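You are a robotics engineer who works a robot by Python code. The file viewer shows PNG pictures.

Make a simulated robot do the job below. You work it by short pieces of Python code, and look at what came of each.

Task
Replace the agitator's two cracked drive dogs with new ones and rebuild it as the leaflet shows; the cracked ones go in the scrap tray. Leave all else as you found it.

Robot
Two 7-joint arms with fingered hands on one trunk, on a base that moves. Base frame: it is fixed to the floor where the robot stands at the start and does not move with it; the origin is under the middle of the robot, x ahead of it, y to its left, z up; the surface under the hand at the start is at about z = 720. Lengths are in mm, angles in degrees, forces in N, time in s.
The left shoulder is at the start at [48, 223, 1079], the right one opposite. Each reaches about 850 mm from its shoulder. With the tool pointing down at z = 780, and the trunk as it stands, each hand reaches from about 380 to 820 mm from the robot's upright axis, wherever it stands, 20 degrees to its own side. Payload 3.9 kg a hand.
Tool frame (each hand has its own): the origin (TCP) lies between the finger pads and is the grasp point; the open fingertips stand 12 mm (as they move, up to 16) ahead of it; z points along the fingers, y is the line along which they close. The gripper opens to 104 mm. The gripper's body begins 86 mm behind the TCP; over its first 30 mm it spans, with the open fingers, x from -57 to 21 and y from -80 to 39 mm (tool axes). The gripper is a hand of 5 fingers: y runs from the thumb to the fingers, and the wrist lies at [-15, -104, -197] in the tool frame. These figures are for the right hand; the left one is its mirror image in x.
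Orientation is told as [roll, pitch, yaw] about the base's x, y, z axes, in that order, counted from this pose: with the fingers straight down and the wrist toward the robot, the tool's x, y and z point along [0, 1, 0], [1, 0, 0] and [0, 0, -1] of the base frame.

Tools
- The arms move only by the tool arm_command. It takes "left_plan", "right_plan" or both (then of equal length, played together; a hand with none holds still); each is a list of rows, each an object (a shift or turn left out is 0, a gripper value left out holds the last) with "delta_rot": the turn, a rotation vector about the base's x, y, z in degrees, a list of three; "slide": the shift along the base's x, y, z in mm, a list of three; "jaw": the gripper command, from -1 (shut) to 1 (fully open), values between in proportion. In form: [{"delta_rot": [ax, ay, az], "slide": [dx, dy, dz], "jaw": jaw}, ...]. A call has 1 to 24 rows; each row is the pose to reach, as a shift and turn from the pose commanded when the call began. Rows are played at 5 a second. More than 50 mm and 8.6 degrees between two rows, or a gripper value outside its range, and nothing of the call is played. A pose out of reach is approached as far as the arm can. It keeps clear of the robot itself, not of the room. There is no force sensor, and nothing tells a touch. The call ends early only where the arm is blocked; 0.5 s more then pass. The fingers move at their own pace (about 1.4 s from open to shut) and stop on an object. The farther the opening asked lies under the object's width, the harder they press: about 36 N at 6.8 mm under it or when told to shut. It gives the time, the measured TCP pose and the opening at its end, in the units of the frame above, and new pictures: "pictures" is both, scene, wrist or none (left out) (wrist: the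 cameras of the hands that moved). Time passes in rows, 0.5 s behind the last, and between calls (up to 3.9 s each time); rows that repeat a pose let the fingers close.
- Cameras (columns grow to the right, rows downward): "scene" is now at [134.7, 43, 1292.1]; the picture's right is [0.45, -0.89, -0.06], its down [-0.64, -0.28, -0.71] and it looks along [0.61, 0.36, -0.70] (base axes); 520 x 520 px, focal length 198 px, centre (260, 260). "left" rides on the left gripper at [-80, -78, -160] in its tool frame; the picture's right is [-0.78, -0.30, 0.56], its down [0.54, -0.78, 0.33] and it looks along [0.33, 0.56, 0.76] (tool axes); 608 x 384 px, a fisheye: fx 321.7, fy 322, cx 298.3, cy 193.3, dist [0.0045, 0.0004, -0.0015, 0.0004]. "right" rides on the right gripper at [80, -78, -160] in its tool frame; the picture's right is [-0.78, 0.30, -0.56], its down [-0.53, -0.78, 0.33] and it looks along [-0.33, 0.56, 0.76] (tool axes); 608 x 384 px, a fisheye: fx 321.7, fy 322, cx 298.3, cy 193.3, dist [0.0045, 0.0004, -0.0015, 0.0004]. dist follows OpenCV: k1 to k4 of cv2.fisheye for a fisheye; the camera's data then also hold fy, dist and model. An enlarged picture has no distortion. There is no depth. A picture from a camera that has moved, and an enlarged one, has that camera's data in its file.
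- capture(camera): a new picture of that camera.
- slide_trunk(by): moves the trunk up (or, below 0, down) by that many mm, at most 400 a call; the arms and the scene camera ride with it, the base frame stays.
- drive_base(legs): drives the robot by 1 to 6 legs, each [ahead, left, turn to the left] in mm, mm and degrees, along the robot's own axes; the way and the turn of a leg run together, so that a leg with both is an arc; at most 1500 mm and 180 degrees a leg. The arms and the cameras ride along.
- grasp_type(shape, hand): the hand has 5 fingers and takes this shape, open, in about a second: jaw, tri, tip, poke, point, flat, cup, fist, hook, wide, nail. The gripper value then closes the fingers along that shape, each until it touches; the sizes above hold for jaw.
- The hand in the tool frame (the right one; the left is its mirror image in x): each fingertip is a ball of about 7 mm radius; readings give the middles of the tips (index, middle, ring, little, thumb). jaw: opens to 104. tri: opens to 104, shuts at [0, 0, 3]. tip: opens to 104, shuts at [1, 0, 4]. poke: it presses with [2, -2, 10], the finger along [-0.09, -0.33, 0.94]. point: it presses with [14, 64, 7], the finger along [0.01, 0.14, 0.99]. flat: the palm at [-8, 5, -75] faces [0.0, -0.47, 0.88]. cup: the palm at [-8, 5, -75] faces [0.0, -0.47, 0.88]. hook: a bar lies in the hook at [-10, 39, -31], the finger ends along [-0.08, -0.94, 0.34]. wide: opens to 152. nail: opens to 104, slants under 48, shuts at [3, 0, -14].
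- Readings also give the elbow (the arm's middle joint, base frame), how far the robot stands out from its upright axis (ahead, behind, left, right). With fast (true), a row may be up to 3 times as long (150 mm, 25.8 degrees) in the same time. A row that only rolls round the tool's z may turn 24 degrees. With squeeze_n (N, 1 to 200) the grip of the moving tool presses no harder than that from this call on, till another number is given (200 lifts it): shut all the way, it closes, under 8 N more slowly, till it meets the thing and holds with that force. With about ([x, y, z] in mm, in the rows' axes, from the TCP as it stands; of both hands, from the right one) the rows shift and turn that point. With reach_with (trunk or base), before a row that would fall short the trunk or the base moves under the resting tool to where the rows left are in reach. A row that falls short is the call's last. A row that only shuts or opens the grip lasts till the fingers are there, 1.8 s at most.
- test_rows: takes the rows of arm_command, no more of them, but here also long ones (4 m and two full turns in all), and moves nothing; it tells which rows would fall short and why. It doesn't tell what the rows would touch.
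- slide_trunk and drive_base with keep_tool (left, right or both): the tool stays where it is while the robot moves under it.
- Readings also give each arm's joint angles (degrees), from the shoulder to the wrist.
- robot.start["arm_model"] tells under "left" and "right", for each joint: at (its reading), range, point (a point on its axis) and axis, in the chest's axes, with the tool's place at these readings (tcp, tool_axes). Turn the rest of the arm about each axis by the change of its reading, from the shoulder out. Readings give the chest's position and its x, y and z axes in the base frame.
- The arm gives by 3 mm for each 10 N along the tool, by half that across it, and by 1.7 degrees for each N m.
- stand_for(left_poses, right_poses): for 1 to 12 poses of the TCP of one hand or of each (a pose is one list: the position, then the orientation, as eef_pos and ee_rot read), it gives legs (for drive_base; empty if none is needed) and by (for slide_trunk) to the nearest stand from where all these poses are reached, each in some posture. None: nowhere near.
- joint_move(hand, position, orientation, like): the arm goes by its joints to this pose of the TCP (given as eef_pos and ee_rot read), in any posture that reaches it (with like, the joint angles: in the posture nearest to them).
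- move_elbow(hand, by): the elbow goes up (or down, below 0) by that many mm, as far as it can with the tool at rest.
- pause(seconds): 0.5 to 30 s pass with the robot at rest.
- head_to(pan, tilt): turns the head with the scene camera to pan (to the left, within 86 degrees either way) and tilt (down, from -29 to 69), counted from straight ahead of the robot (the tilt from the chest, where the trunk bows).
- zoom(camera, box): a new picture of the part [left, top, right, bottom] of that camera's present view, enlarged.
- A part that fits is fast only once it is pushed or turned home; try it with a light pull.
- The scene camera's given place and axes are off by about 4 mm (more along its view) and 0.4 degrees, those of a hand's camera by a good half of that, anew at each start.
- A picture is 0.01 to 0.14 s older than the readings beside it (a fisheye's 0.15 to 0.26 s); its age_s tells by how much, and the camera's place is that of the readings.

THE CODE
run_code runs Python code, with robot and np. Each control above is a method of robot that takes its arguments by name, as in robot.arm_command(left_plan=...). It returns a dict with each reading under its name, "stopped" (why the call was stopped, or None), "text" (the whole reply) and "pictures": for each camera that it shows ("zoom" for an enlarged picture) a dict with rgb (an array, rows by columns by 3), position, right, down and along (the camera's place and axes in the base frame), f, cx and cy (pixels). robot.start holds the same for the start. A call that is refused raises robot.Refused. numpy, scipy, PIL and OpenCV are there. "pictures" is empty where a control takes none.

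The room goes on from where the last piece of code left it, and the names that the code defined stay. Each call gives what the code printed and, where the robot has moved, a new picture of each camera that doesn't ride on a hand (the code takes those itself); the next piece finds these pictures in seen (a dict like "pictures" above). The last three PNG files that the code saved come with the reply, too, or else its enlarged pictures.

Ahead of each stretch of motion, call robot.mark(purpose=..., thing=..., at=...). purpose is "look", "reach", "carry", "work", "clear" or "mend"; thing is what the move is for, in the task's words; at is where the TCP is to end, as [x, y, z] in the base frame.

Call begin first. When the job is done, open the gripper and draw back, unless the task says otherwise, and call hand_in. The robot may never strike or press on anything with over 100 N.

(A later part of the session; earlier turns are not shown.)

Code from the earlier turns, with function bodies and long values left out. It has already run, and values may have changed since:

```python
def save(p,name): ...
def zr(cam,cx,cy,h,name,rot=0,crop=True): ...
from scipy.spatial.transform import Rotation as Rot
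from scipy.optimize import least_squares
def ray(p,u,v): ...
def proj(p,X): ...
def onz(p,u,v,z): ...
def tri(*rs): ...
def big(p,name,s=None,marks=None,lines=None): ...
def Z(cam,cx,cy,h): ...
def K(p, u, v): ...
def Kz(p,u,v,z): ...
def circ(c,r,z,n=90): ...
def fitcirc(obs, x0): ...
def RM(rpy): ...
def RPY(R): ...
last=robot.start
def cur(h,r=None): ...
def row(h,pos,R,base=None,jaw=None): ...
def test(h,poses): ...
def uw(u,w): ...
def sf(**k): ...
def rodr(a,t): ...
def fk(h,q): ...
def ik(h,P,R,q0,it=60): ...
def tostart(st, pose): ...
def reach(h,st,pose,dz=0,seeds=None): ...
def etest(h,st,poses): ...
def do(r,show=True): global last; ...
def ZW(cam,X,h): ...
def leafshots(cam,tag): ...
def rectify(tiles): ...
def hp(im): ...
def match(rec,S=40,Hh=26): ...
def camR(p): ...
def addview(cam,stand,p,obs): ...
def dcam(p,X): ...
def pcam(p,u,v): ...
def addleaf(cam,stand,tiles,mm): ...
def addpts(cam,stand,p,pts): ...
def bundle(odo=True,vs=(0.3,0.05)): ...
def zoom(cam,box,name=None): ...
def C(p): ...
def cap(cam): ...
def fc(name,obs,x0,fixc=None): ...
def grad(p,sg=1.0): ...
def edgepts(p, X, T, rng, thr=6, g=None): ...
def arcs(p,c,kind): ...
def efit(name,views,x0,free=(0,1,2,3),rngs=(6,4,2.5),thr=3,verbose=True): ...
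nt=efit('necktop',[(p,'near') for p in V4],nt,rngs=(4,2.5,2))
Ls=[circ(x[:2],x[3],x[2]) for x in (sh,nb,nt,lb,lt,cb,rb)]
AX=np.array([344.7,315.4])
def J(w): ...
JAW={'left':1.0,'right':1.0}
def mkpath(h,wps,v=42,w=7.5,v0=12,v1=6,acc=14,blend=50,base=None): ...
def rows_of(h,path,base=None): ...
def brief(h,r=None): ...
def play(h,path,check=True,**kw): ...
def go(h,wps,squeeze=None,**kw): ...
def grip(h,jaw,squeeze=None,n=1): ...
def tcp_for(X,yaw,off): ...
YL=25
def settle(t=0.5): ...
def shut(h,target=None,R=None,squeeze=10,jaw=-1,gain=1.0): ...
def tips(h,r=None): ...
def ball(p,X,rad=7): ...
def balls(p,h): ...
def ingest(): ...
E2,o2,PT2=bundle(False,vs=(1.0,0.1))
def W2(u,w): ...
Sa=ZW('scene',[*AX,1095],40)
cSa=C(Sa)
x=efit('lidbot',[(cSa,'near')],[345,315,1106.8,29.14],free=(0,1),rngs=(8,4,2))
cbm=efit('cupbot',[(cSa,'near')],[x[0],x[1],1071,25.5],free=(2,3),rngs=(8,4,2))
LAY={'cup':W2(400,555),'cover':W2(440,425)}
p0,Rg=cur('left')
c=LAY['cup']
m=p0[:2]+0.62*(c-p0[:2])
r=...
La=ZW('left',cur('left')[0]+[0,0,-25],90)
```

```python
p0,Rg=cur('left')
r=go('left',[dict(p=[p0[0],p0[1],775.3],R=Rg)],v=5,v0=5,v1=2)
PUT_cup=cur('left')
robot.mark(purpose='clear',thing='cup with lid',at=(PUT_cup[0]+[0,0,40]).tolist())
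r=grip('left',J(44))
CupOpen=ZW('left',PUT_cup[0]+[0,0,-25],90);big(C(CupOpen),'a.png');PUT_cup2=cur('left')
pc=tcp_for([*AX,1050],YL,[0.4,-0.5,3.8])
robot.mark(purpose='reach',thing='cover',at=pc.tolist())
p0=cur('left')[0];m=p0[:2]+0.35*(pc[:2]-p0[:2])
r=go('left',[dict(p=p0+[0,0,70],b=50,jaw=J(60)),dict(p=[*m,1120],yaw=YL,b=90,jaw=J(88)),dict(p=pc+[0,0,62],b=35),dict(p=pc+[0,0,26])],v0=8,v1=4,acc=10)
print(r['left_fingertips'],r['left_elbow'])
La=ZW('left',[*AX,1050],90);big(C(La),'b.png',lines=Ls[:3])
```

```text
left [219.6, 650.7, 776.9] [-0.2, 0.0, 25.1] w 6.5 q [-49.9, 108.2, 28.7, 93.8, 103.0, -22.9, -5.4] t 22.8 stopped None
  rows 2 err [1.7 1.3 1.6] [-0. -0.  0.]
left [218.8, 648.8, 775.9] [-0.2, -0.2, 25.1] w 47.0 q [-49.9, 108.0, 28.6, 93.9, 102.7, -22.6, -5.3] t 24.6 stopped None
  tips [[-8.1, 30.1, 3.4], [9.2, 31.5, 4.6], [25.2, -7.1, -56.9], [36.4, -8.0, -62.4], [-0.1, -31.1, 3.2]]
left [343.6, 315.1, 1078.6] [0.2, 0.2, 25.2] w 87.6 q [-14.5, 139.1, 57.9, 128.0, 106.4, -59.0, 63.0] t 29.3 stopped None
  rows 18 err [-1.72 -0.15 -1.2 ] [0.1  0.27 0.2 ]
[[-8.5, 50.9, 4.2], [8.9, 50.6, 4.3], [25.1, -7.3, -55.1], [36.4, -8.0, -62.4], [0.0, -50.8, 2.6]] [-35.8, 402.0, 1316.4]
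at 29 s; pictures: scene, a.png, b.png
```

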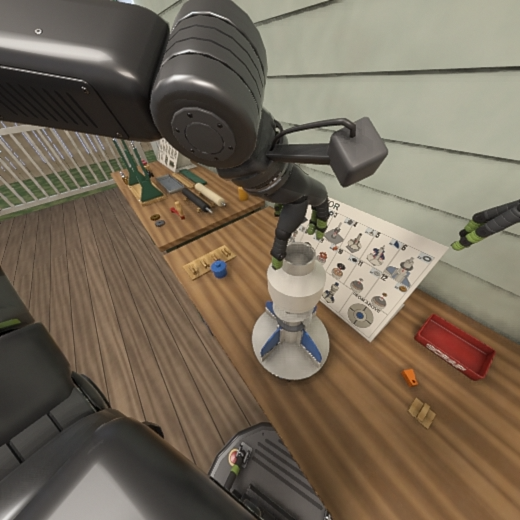

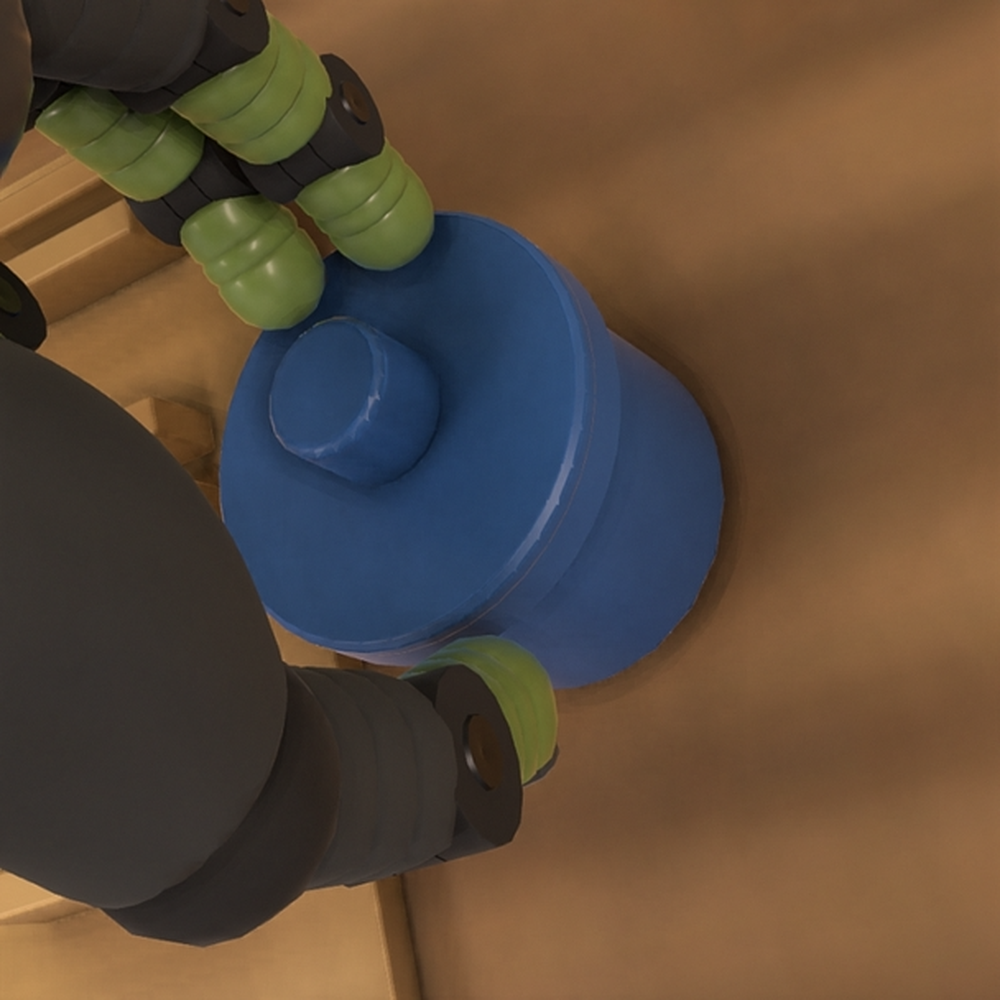

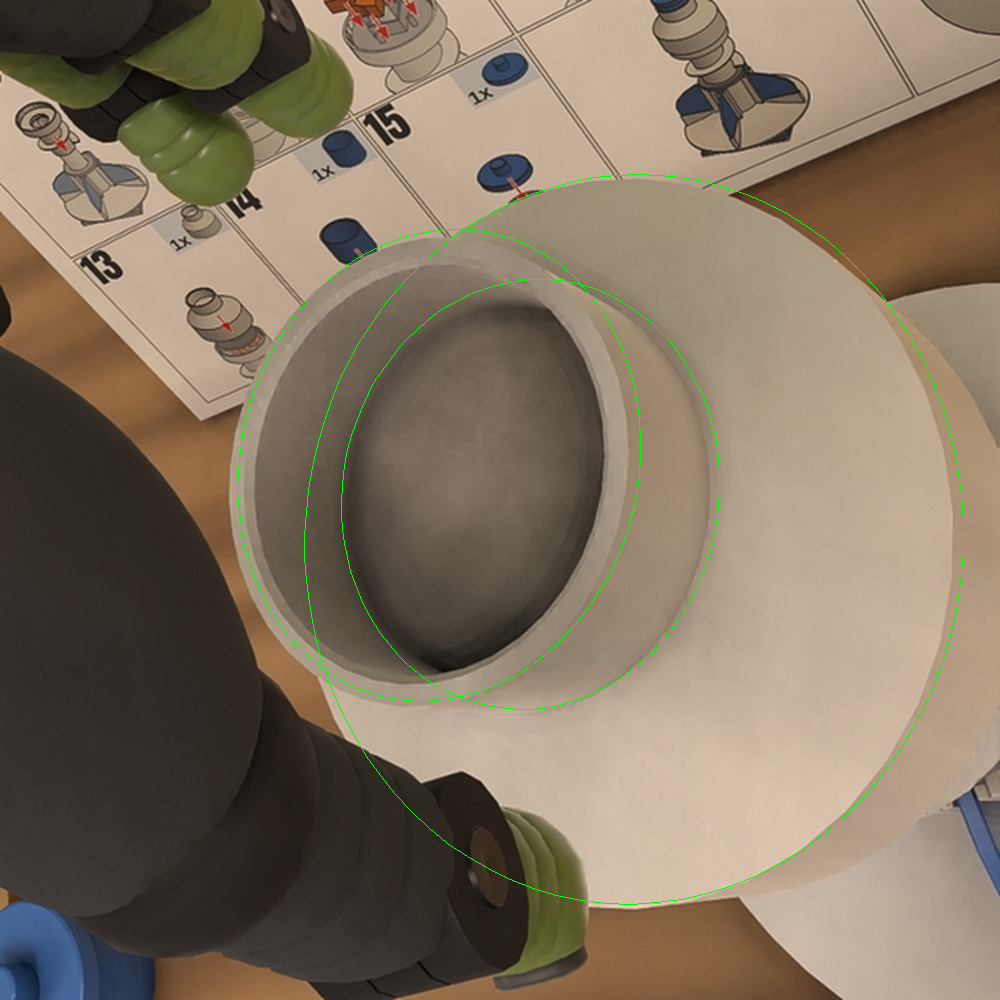

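```python
Sa=ZW('scene',[*LAY['cup'],750],22);La=ZW('left',[*LAY['cup'],750],50)
c=PUT_cup2[0][:2]+[-1,2]
lines=[circ(c,26,720.8),circ(c,29.1,755.6),circ(c,28.5,764.2)]
big(C(Sa),'a.png',lines=lines);big(C(La),'b.png',lines=lines)
```

```text
at 29 s; pictures: a.png, b.png
```

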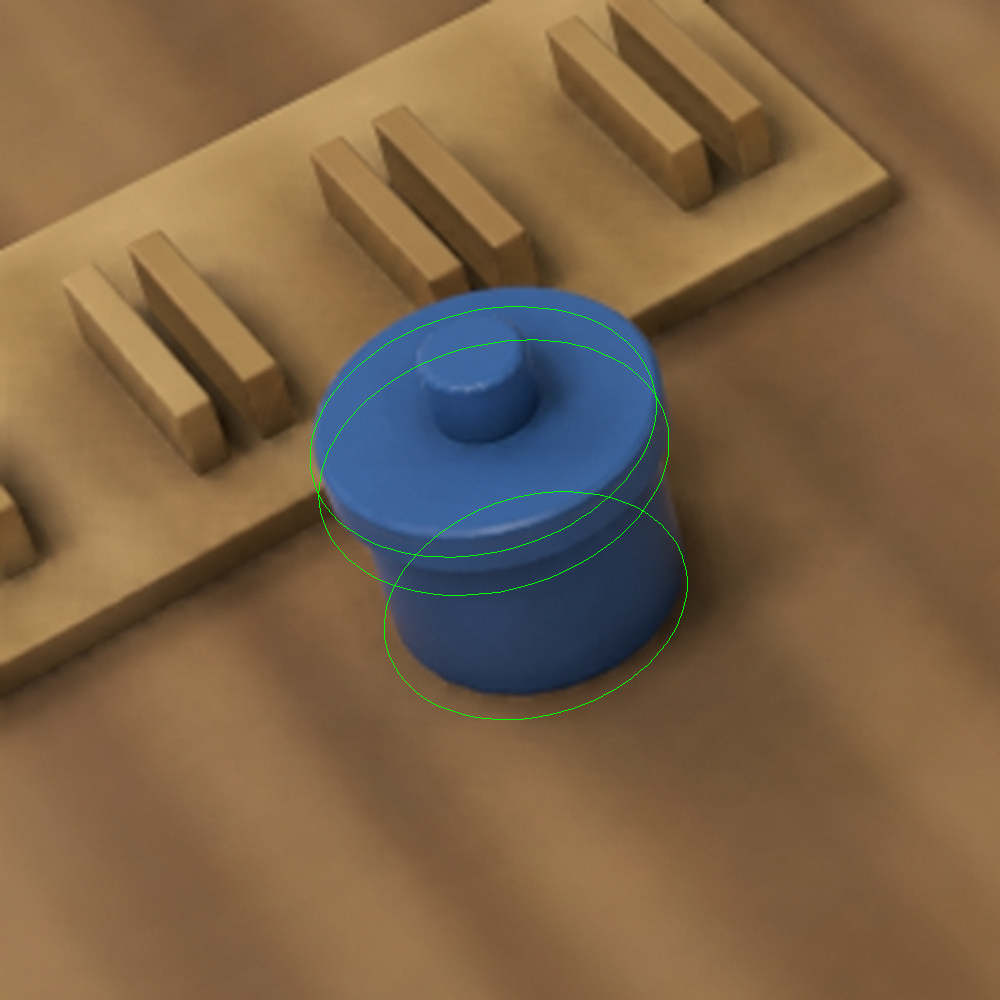

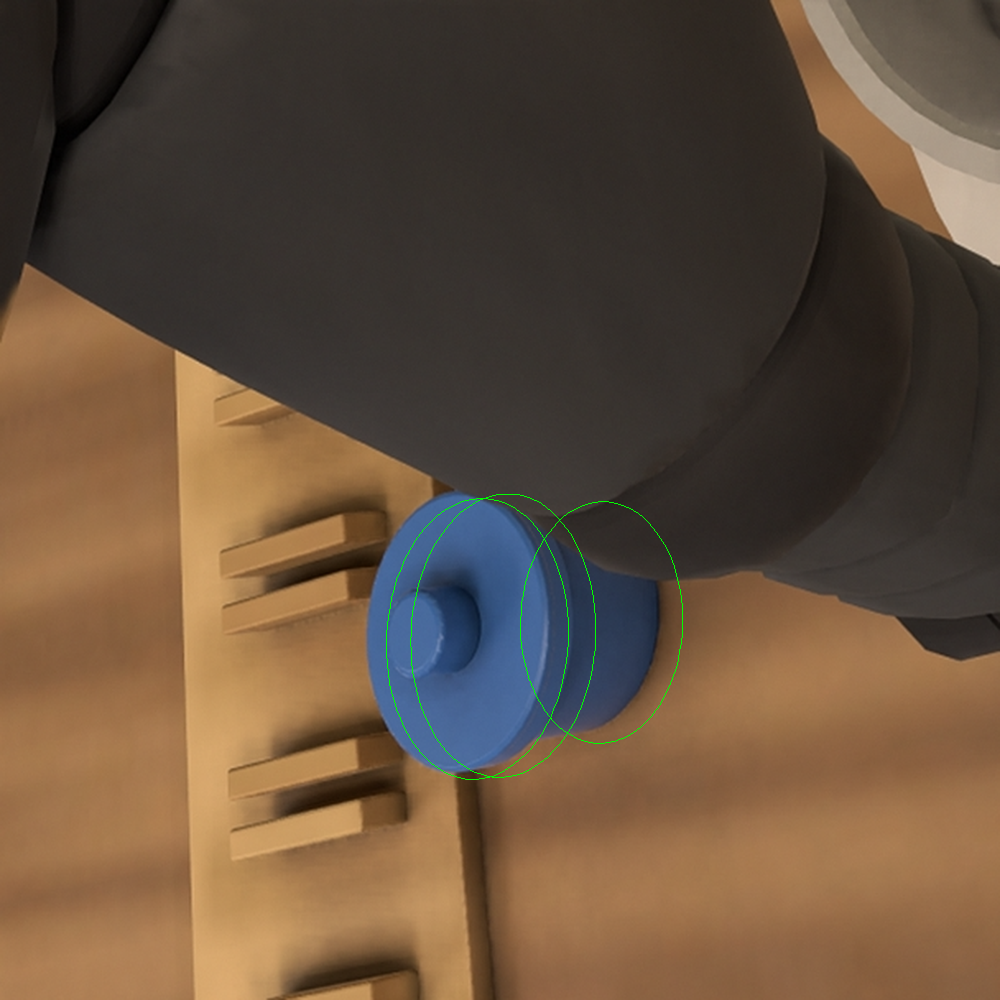

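```python
AX=np.array([344.4,315.2])
pc=tcp_for([*AX,1050],YL,[0.3,0,3.8])
r=go('left',[dict(p=pc,yaw=YL,jaw=J(76))],v=10,v0=8,v1=2,acc=5)
r=shut('left',None,squeeze=20)
r=settle();brief('left');print(r['left_fingertips'])
G_cover=cur('left')
CoverRef=ZW('left',[*AX,1040],100);big(C(CoverRef),'a.png',lines=Ls[:3]+balls(C(CoverRef),'left'))
Sa=ZW('scene',[*AX,1030],45);big(C(Sa),'b.png',lines=Ls[:3]+balls(C(Sa),'left'))
```

```text
left [345.3, 313.6, 1054.3] [-0.2, -0.1, 24.8] w 76.6 q [-16.0, 139.4, 55.7, 131.0, 101.7, -55.6, 66.7] t 30.6 stopped None
  rows 4 err [ 0.77 -1.33  0.5 ] [-0.14 -0.17 -0.2 ]
left [344.6, 314.7, 1053.1] [-0.2, -0.1, 24.8] w 51.8 q [-16.0, 139.4, 55.7, 131.0, 101.7, -55.6, 66.7] t 32.2 stopped None
  tips [[-9.2, 32.1, 4.0], [8.6, 33.0, 4.0], [25.2, -6.9, -56.2], [37.3, -8.0, -62.4], [0.2, -35.5, 2.9]]
left [344.5, 314.6, 1053.1] [-0.2, -0.1, 24.8] w 48.2 q [-16.0, 139.4, 55.7, 131.0, 101.7, -55.6, 66.6] t 32.7 stopped None
[[-8.7, 31.5, 4.3], [9.0, 31.1, 4.0], [25.0, -7.4, -61.8], [36.3, -8.2, -66.1], [1.3, -35.0, 2.5]]
at 33 s; pictures: scene, a.png, b.png
```

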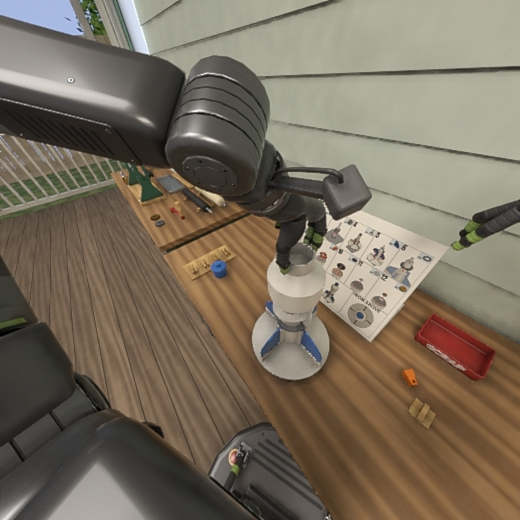

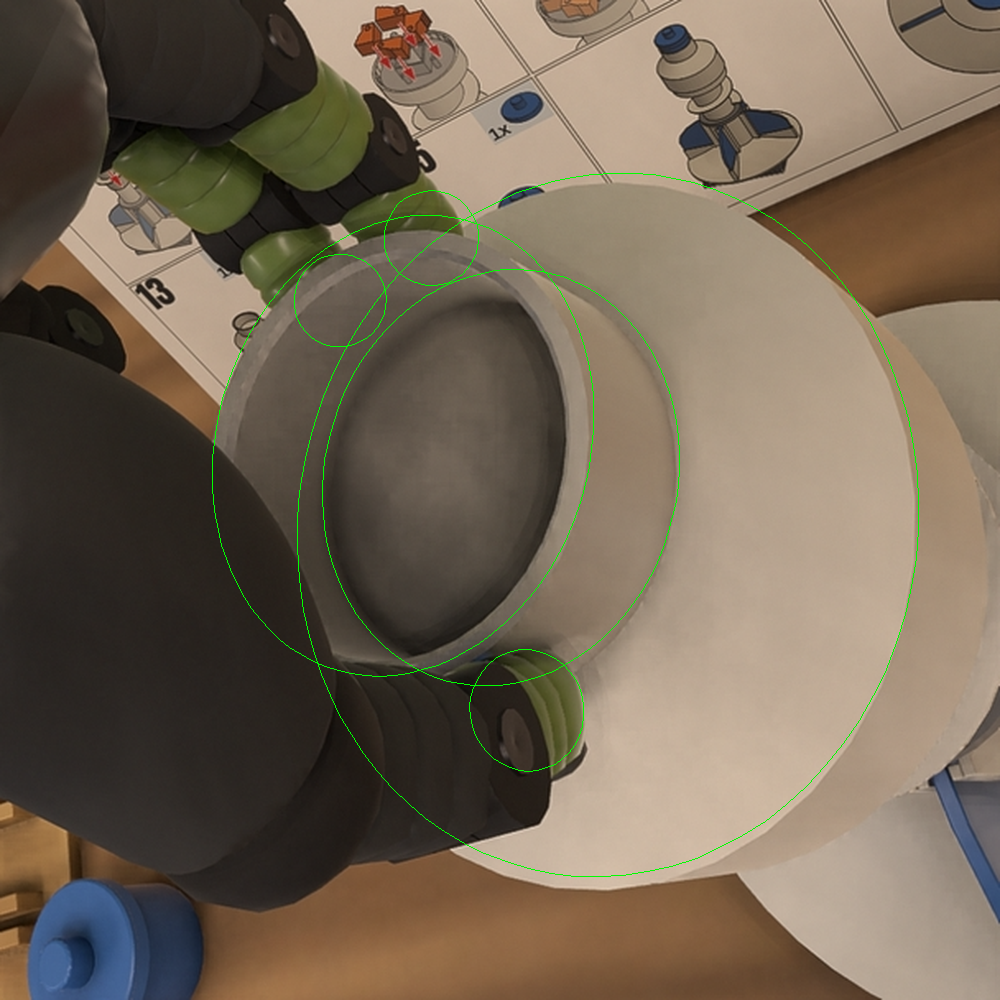

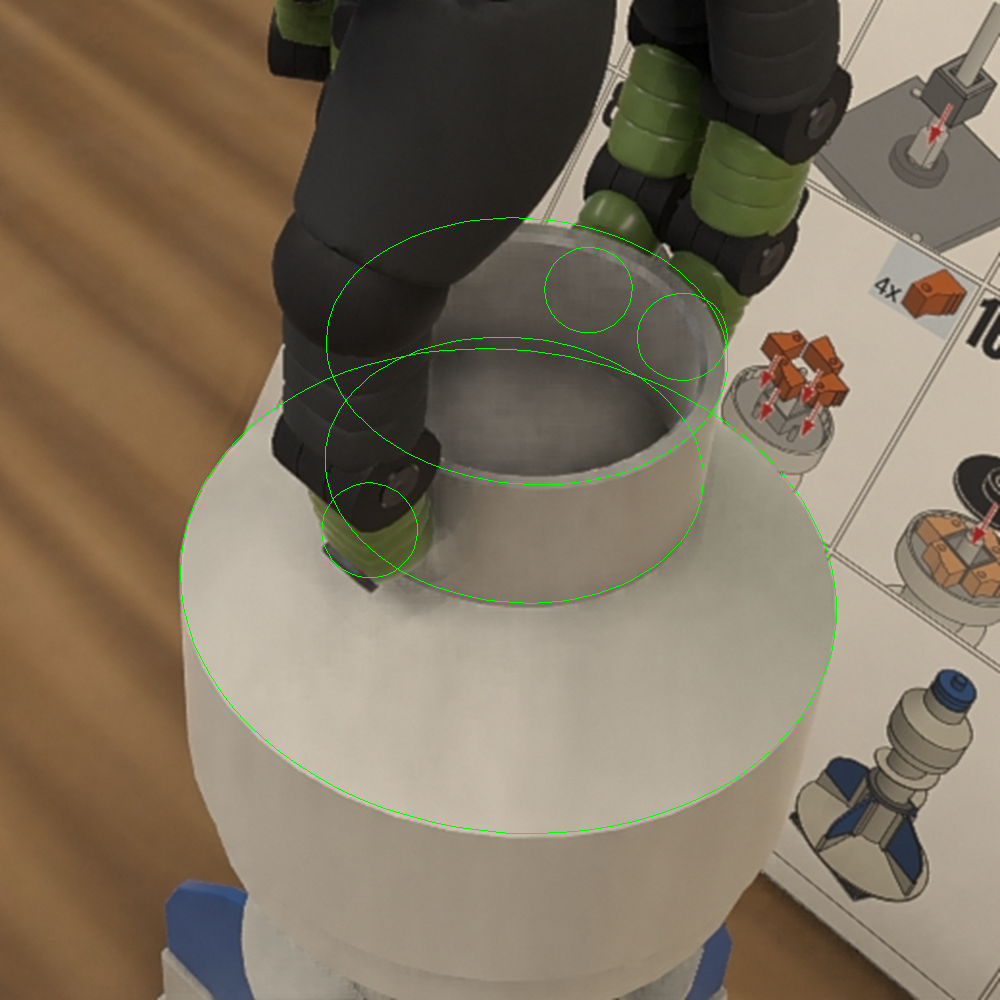

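```python
CMD={h:cur(h) for h in ('left','right')}
CMD['left']=(np.array([344.7,314.4,1053.4]),RM([-.2,-.1,24.8]))
def mk(h,wps,**kw): return mkpath(h,wps,base=CMD[h],**kw)
LOG=[]
def report(h,n=0):
    p,R=cur(h);e=p-CMD[h][0];er=Rot.from_matrix(R@CMD[h][1].T).as_rotvec(degrees=True);LOG.append((h,last['clock'],e,er))
    print(h,'cmd',CMD[h][0],RPY(CMD[h][1]),'| meas-cmd',e,er,'| w',last[h+'_gripper_width'],'q',last[h+'_joint angles'],'t',last['clock'],'rows',n,'stopped',last['stopped'])
def play(h,path,check=True,**kw):
    for i in range(0,len(path),24):
        seg=path[i:i+24];rows=rows_of(h,seg,CMD[h])
        if check:
            t=robot.test_rows(**{h+'_plan':rows})['text']
            if not t.startswith('every row'): raise RuntimeError('NOT PLAYED: '+t)
        r=do(robot.arm_command(**{h+'_plan':rows},**kw),False);JAW[h]=seg[-1][2];CMD[h]=(seg[-1][0],seg[-1][1])
        if r['stopped']:
            CMD[h]=cur(h);raise RuntimeError('STOPPED '+r['text'])
    report(h,len(path));return r
def go(h,wps,squeeze=None,hold=0,**kw):
    k={} if squeeze is None else {'squeeze_n':squeeze}
    path=mk(h,wps,**kw);return play(h,path+[path[-1]]*hold,**k)
def grip(h,jaw,squeeze=None,n=1):
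    k={} if squeeze is None else {'squeeze_n':squeeze}
    r=do(robot.arm_command(**{h+'_plan':[{'jaw':float(jaw)}]*n},**k),False);JAW[h]=jaw;report(h);print('  tips',r[h+'_fingertips']);return r
G_cover_cmd=CMD['left']
robot.mark(purpose='carry',thing='cover',at=[*LAY['cover'],801])
r=go('left',[dict(p=CMD['left'][0]+[0,0,16])],v=5,v0=3,v1=5)
print(r['left_fingertips'])
Sa=ZW('scene',[*AX,1010],55);big(C(Sa),'a.png',lines=[Ls[0],Ls[5],Ls[6]])
Ra=ZW('right',[*AX,980],80);big(C(Ra),'b.png',lines=[Ls[0],Ls[5],Ls[6]])
```

```text
left cmd [ 344.7  314.4 1069.4] [-0.2 -0.1 24.8] | meas-cmd [ 1.3  0.1 -0.8] [ 0.13 -0.05  0.  ] | w 47.3 q [-15.2, 139.5, 56.8, 128.9, 104.6, -56.9, 64.2] t 33.9 rows 4 stopped None
[[-8.7, 31.5, 4.3], [9.0, 31.1, 4.0], [24.5, -6.0, -65.2], [36.9, -6.5, -70.1], [1.3, -35.0, 2.5]]
at 34 s; pictures: scene, a.png, b.png
```

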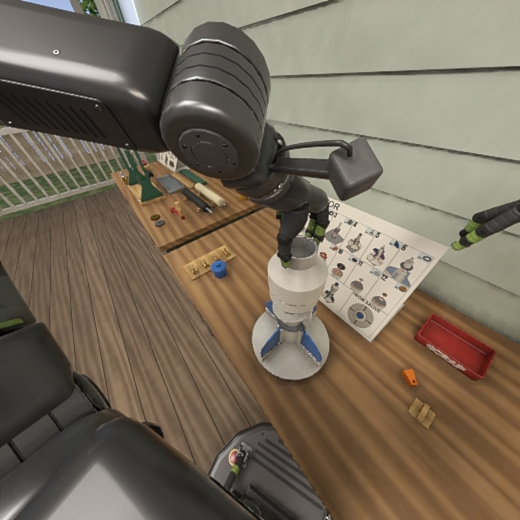

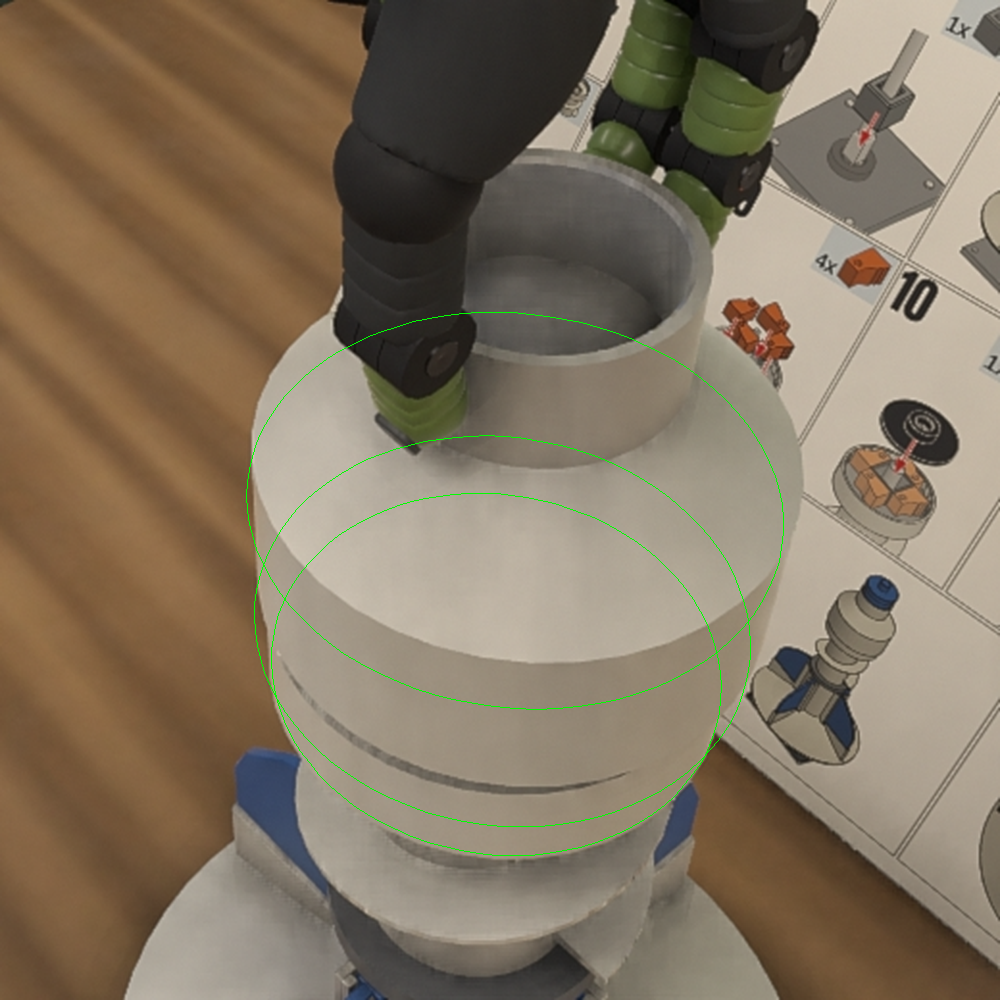

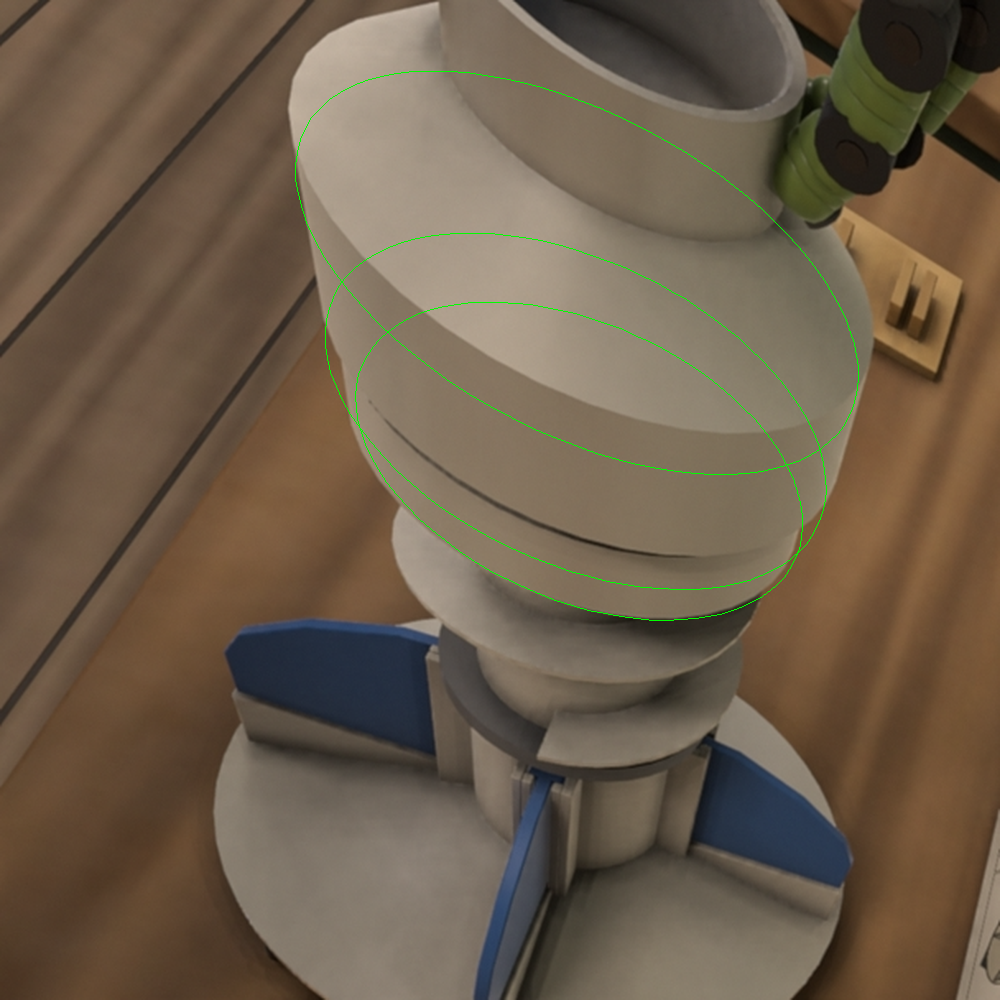

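```python
p0=CMD['left'][0];c=LAY['cover']
m=p0[:2]+0.85*(c-p0[:2])
r=go('left',[dict(p=[*p0[:2],1152],b=22),dict(p=[*m,1140],yaw=YL,b=60),dict(p=[*c,980],b=50),dict(p=[*c,815],b=0),dict(p=[*c,800.3],v=5)],v0=8,v1=2,acc=10)
PUT_cover=CMD['left']
La=ZW('left',CMD['left'][0]+[0,0,-25],110);big(C(La),'a.png')
Sa=ZW('scene',[*AX,1000],32);big(C(Sa),'b.png');S3=Sa
Ra=ZW('right',[*AX,1000],56);big(C(Ra),'c.png');R3=Ra
```

```text
left cmd [295.58 535.59 800.3 ] [ 0.  0. 25.] | meas-cmd [ 0.12  1.61 -0.2 ] [ 0.01  0.22 -0.  ] | w 46.9 q [-52.4, 115.8, 35.3, 113.3, 60.6, -30.4, 48.7] t 38.4 rows 20 stopped None
at 38 s; pictures: scene, a.png, b.png, c.png
```

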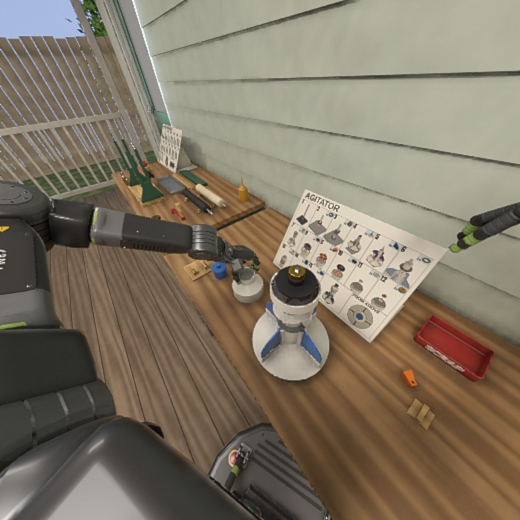

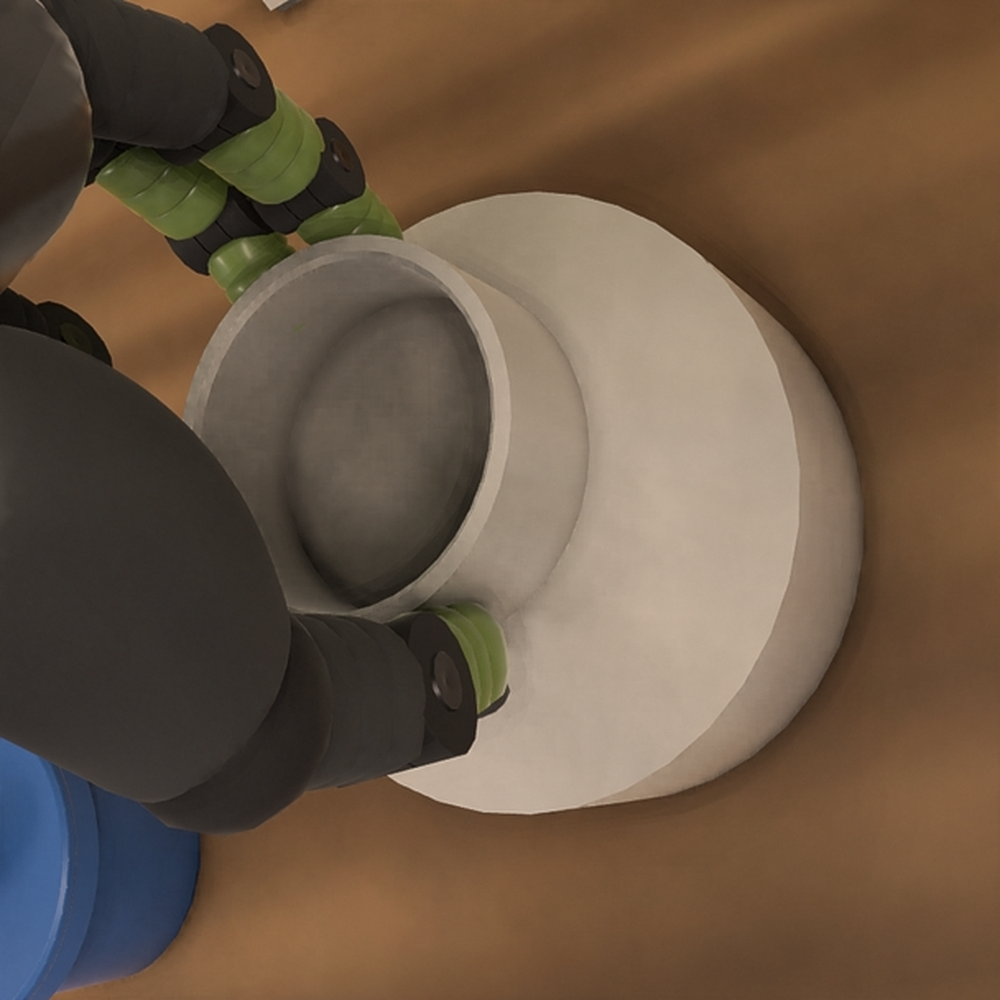

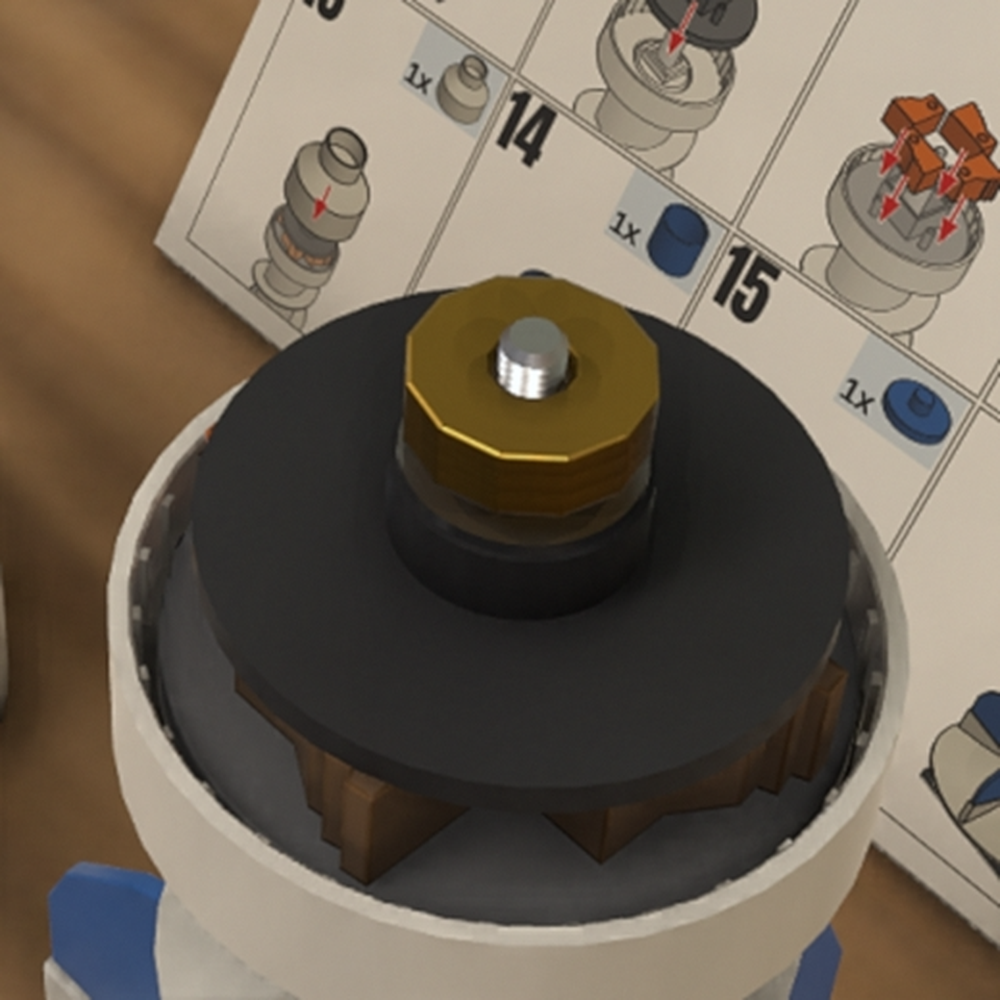

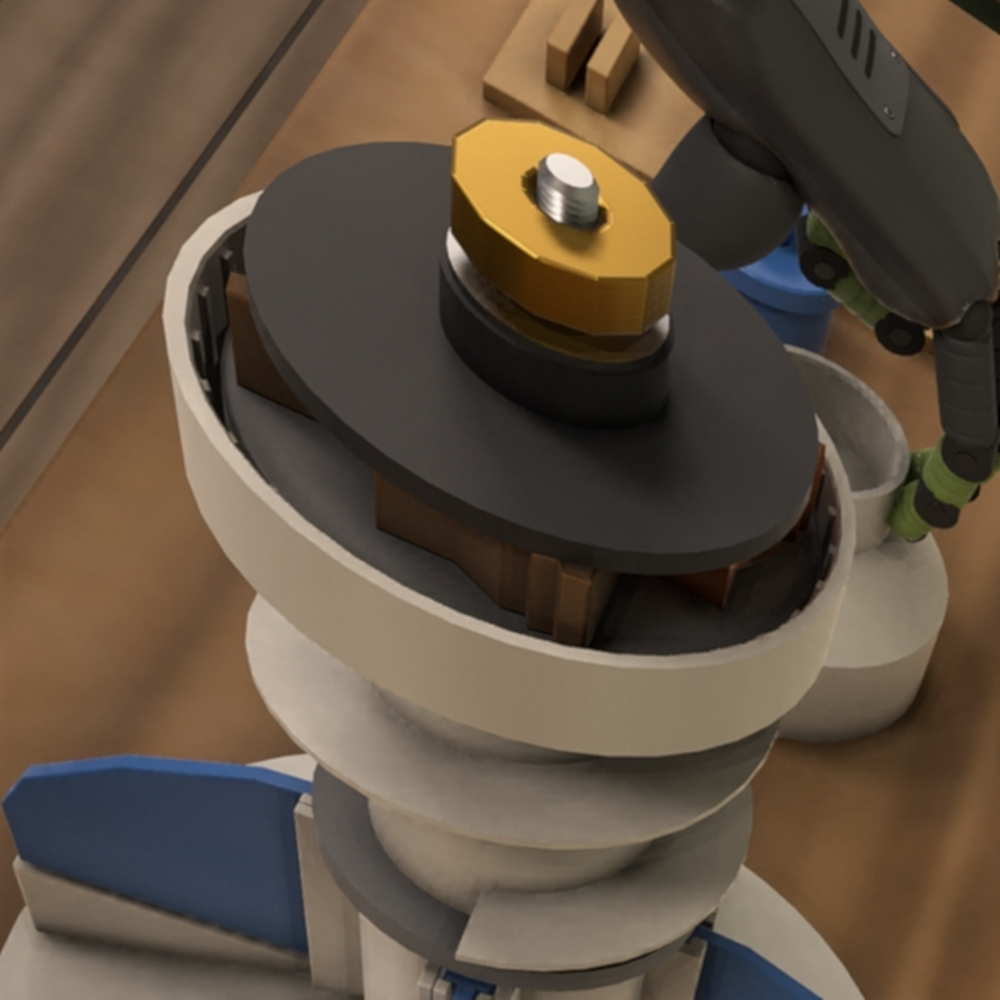

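```python
cS3,cR3=C(S3),C(R3)
print('stud top',tri(K(cS3,534,342),K(cR3,569,172)))
def fc(name,obs,x0,free=(0,1,2,3)):
    x0=np.array(x0,float);free=list(free)
    def res(y):
        x=x0.copy();x[free]=y;out=[]
        for p,pts in obs:
            uv=proj(p,circ(x[:2],x[3],x[2],1441))*1000/p['rgb'].shape[1]
            for u,v in pts:
                d=np.hypot(uv[:,0]-u,uv[:,1]-v);i=min(d.argmin(),1439);t=uv[i+1]-uv[i];t/=np.linalg.norm(t)
                out.append(t[0]*(v-uv[i,1])-t[1]*(u-uv[i,0]))
        return out
    s=least_squares(res,x0[free],diff_step=1e-5);x=x0.copy();x[free]=s.x;print(name,x,'maxres px',np.abs(s.fun).max().round(1));return x
nut_t=fc('nut top',[(cS3,[(408,386),(441,428),(501,455),(567,458),(626,436),(659,394),(656,347),(411,333),(447,293),(506,275),(570,280)]),(cR3,[(454,139),(453,178),(486,222),(542,257),(598,277),(646,277),(673,255),(671,214),(486,120),(535,123)])],[344.4,315.2,1022,14.5])
nut_b=fc('nut bot',[(cS3,[(435,480),(499,510),(563,514),(620,492)]),(cR3,[(484,276),(540,313),(596,332),(643,331),(668,312)])],[*nut_t[:2],1011,nut_t[3]],free=(2,))
disc_t=efit('disc top',[(cS3,[(95,265)]),(cR3,[(95,265)])],fc('d',[(cS3,[(193,500),(240,385),(350,310),(740,350),(825,450),(848,550)]),(cR3,[(246,240),(290,165),(400,142),(760,310),(815,420)])],[344.4,315.2,997,40]))
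ring_t=efit('ring top',[(cS3,[(-110,110)]),(cR3,[(-110,110)])],fc('r',[(cS3,[(108,600),(170,770),(330,885),(550,930),(760,885),(880,770),(910,650)]),(cR3,[(165,290),(210,440),(350,565),(520,640),(700,670),(830,605)])],[344.4,315.2,981,50]),rngs=(3,2))
hub_b=fc('hub base',[(cS3,[(390,540),(440,595),(520,617),(600,603),(648,555)]),(cR3,[(443,320),(500,385),(600,424),(660,405)])],[*disc_t[:2],disc_t[2],16],free=(3,))
w_t=fc('washer top',[(cS3,[(420,505),(480,537),(540,545),(610,527),(645,490)]),(cR3,[(450,258),(500,318),(570,354),(630,361),(668,335)])],[*nut_t[:2],1010,15],free=(2,3))
Lt=[circ(x,x[3],x[2]) for x in (nut_t,nut_b,disc_t,ring_t,hub_b,w_t)]
big(cS3,'a.png',lines=Lt);big(cR3,'b.png',lines=Lt)
for n,(a,b) in dict(nearC=((368,884),None),rightD=((602,862),(377,528)),rightC=((812,778),(585,646))).items():
    if b: print(n,tri(K(cS3,*a),K(cR3,*b)))
```

```text
stud top (array([ 345.1 ,  315.82, 1026.98]), [0.3470132667466051, 0.34701326674666666])
nut top [ 345.36  316.11 1022.63   14.88] maxres px 6.7
nut bot [ 345.36  316.11 1012.81   14.88] maxres px 4.8
d [345.52 316.02 995.37  40.22] maxres px 9.3
disc top [345.54 316.5  994.24  40.55] n [46, 27] med px 0.41
r [344.93 316.29 979.56  50.44] maxres px 11.2
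ring top [344.52 316.1  978.61  50.3 ] n [69, 10] med px 0.16
hub base [345.54 316.5  994.24  15.83] maxres px 6.0
washer top [ 345.36  316.11 1007.61   15.16] maxres px 4.2
rightD (array([339.61, 280.41, 971.33]), [0.7021476289442018, 0.7021476289442641])
rightC (array([370.85, 283.85, 969.59]), [1.0105502903734809, 1.0105502903733583])
at 38 s; pictures: a.png, b.png
```

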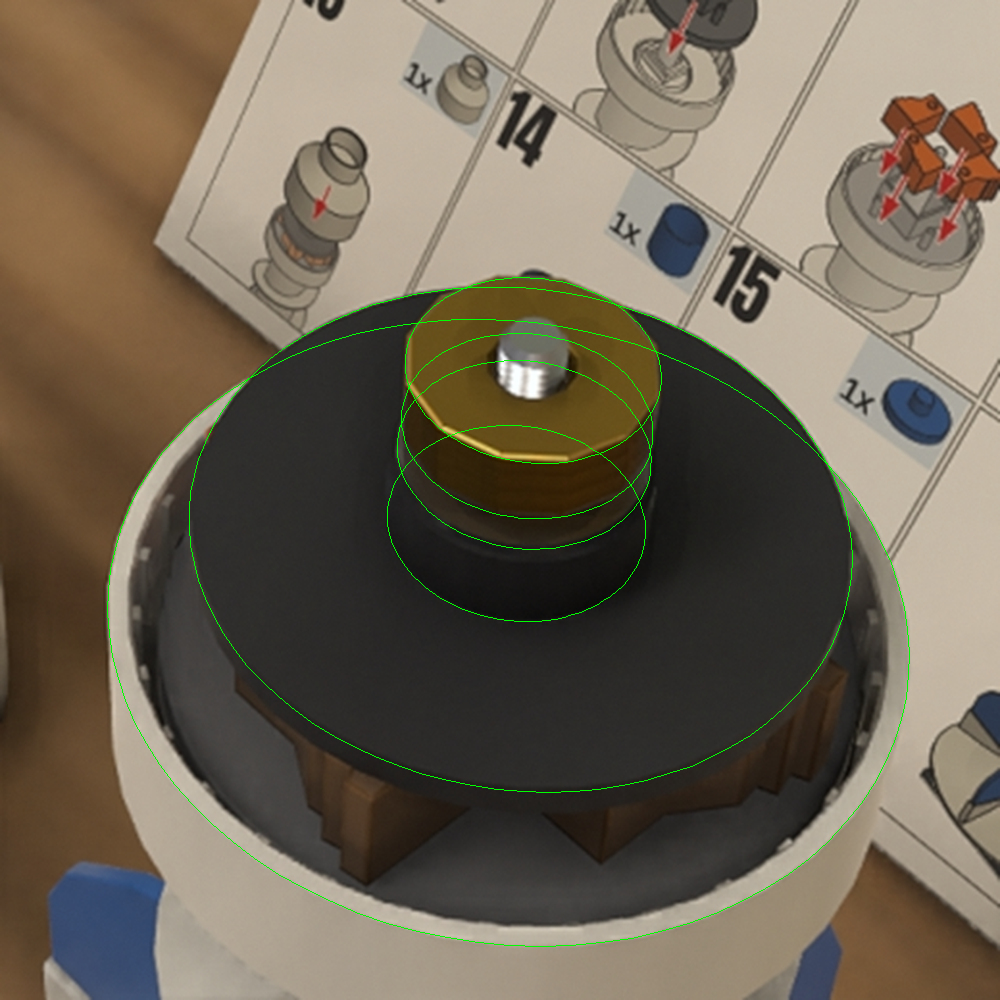

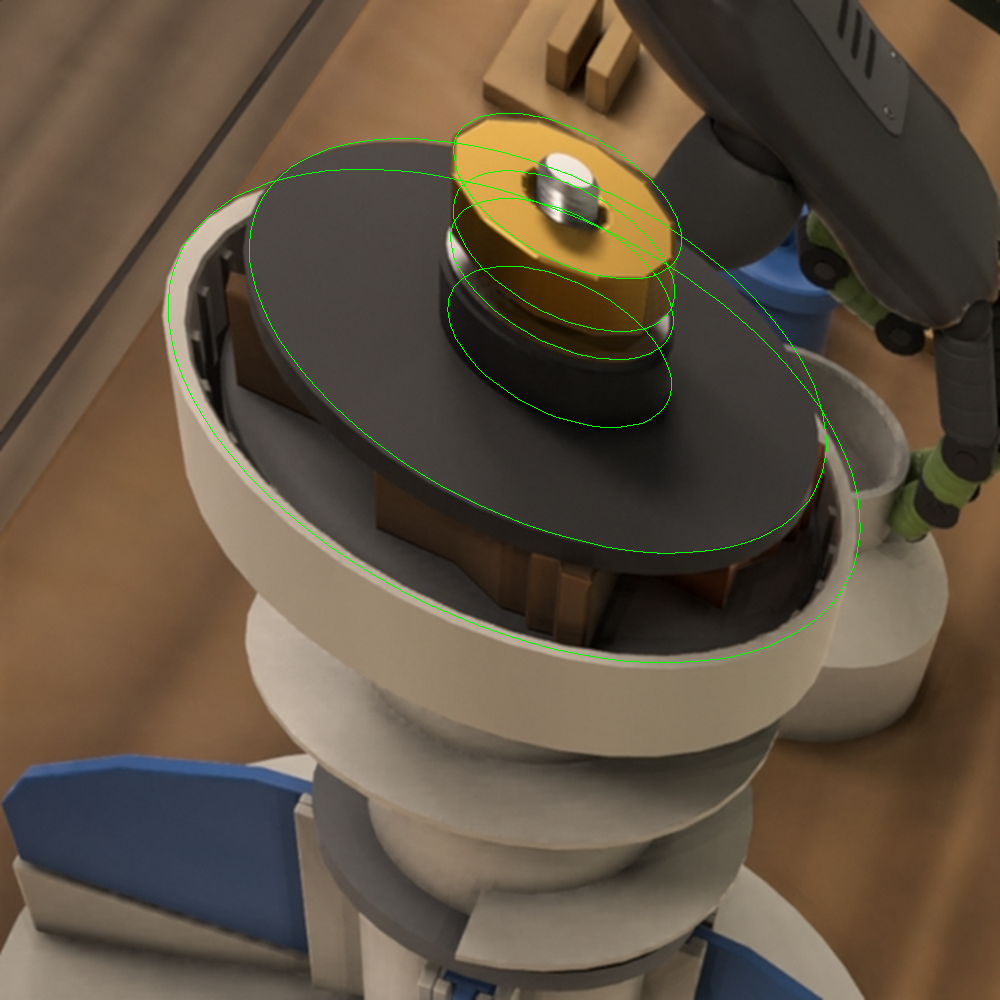

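```python
CAMT={'left':np.array([-80,-78,-160.]),'right':np.array([80,-78,-160.])}
CAMA={}
for h in ('left','right'):
    p=cap(h);CAMA[h]=cur(h)[1].T@camR(p);print(cur(h)[1].T@(p['position']-cur(h)[0]))
FISH=cap('left')
def virt(h,pos,R):
    q={k:FISH[k] for k in ('f','fy','cx','cy','dist','model')};q['position']=pos+R@CAMT[h];q['right'],q['down'],q['along']=(R@CAMA[h]).T;return q
T=np.array([*AX,1000.])
for campos in ([115,480,1130],[130,500,1140]):
  for rpy in ([0,-20,-10],[0,-25,0],[10,-20,-5],[15,-15,0],[20,-15,5],[0,-15,-15]):
    R=Rot.from_euler('z',rpy[2],degrees=True).as_matrix()@RM([rpy[0],rpy[1],0]);pos=np.array(campos)-R@CAMT['left']
    uv=proj(virt('left',pos,R),[T,T+[0,0,50],T+[0,0,-30]]);tip=pos+R@[0,55,0]
    print(campos,rpy,pos,'uv',uv.round().tolist(),'tipdist',np.linalg.norm(tip[:2]-AX).round(),tip[2].round(),robot.test_rows(left_plan=[row('left',CMD['left'][0]+[0,0,90],CMD['left'][1],CMD['left']),row('left',pos,R,CMD['left'])])['text'].split('\n')[0][:120])
for y0,y1 in ((-10,190),(0,180),(-20,200)):
    print(y0,y1,test('right',[[*AX,1080,0,0,y0],[*AX,1021,0,0,y0]]+[[*AX,1021,0,0,y] for y in np.linspace(y0,y1,6)[1:]]).split('\n')[0][:200])
```

```text
[ -79.64  -76.44 -159.57]
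[  76.77  -79.68 -160.1 ]
[115, 480, 1130] [0, -20, -10] [ 254.97  536.55 1006.33] uv [[474.0, 25.0], [449.0, -24.0], [486.0, 52.0]] tipdist 216.0 1025.0 every row is in reach
[115, 480, 1130] [0, -25, 0] [ 253.31  560.   1017.95] uv [[539.0, 31.0], [517.0, -22.0], [549.0, 61.0]] tipdist 248.0 1041.0 every row is in reach
[115, 480, 1130] [10, -20, -5] [ 246.26  575.49 1021.66] uv [[520.0, -25.0], [489.0, -74.0], [535.0, 3.0]] tipdist 260.0 1040.0 every row is in reach
[115, 480, 1130] [15, -15, 0] [ 224.98  598.69 1020.91] uv [[531.0, -79.0], [496.0, -129.0], [547.0, -51.0]] tipdist 291.0 1035.0 every row is in reach
[115, 480, 1130] [20, -15, 5] [ 210.44  618.75 1031.39] uv [[559.0, -114.0], [520.0, -166.0], [577.0, -85.0]] tipdist 319.0 1046.0 every row is in reach
[115, 480, 1130] [0, -15, -15] [248.48 527.06 995.64] uv [[433.0, 11.0], [407.0, -35.0], [446.0, 37.0]] tipdist 203.0 1010.0 every row is in reach
[130, 500, 1140] [0, -20, -10] [ 269.97  556.55 1016.33] uv [[503.0, 25.0], [481.0, -25.0], [513.0, 53.0]] tipdist 234.0 1035.0 every row is in reach
[130, 500, 1140] [0, -25, 0] [ 268.31  580.   1027.95] uv [[568.0, 35.0], [549.0, -19.0], [576.0, 64.0]] tipdist 266.0 1051.0 every row is in reach
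[130, 500, 1140] [10, -20, -5] [ 261.26  595.49 1031.66] uv [[549.0, -26.0], [521.0, -77.0], [562.0, 3.0]] tipdist 278.0 1050.0 every row is in reach
[130, 500, 1140] [15, -15, 0] [ 239.98  618.69 1030.91] uv [[561.0, -80.0], [530.0, -132.0], [576.0, -50.0]] tipdist 308.0 1045.0 every row is in reach
[130, 500, 1140] [20, -15, 5] [ 225.44  638.75 1041.39] uv [[590.0, -114.0], [555.0, -168.0], [606.0, -83.0]] tipdist 335.0 1056.0 every row is in reach
[130, 500, 1140] [0, -15, -15] [ 263.48  547.06 1005.64] uv [[462.0, 10.0], [438.0, -37.0], [473.0, 37.0]] tipdist 220.0 1020.0 every row is in reach
-10 190 every row is in reach
0 180 every row is in reach
-20 200 right hand would fall short: row 1, 2 (row 1: the arm would meet the robot's body; short by 6.0 mm and 2.0 degrees; another posture of the arm reaches the last pose; with reach_with the robot looks fo
at 38 s; pictures: scene
```

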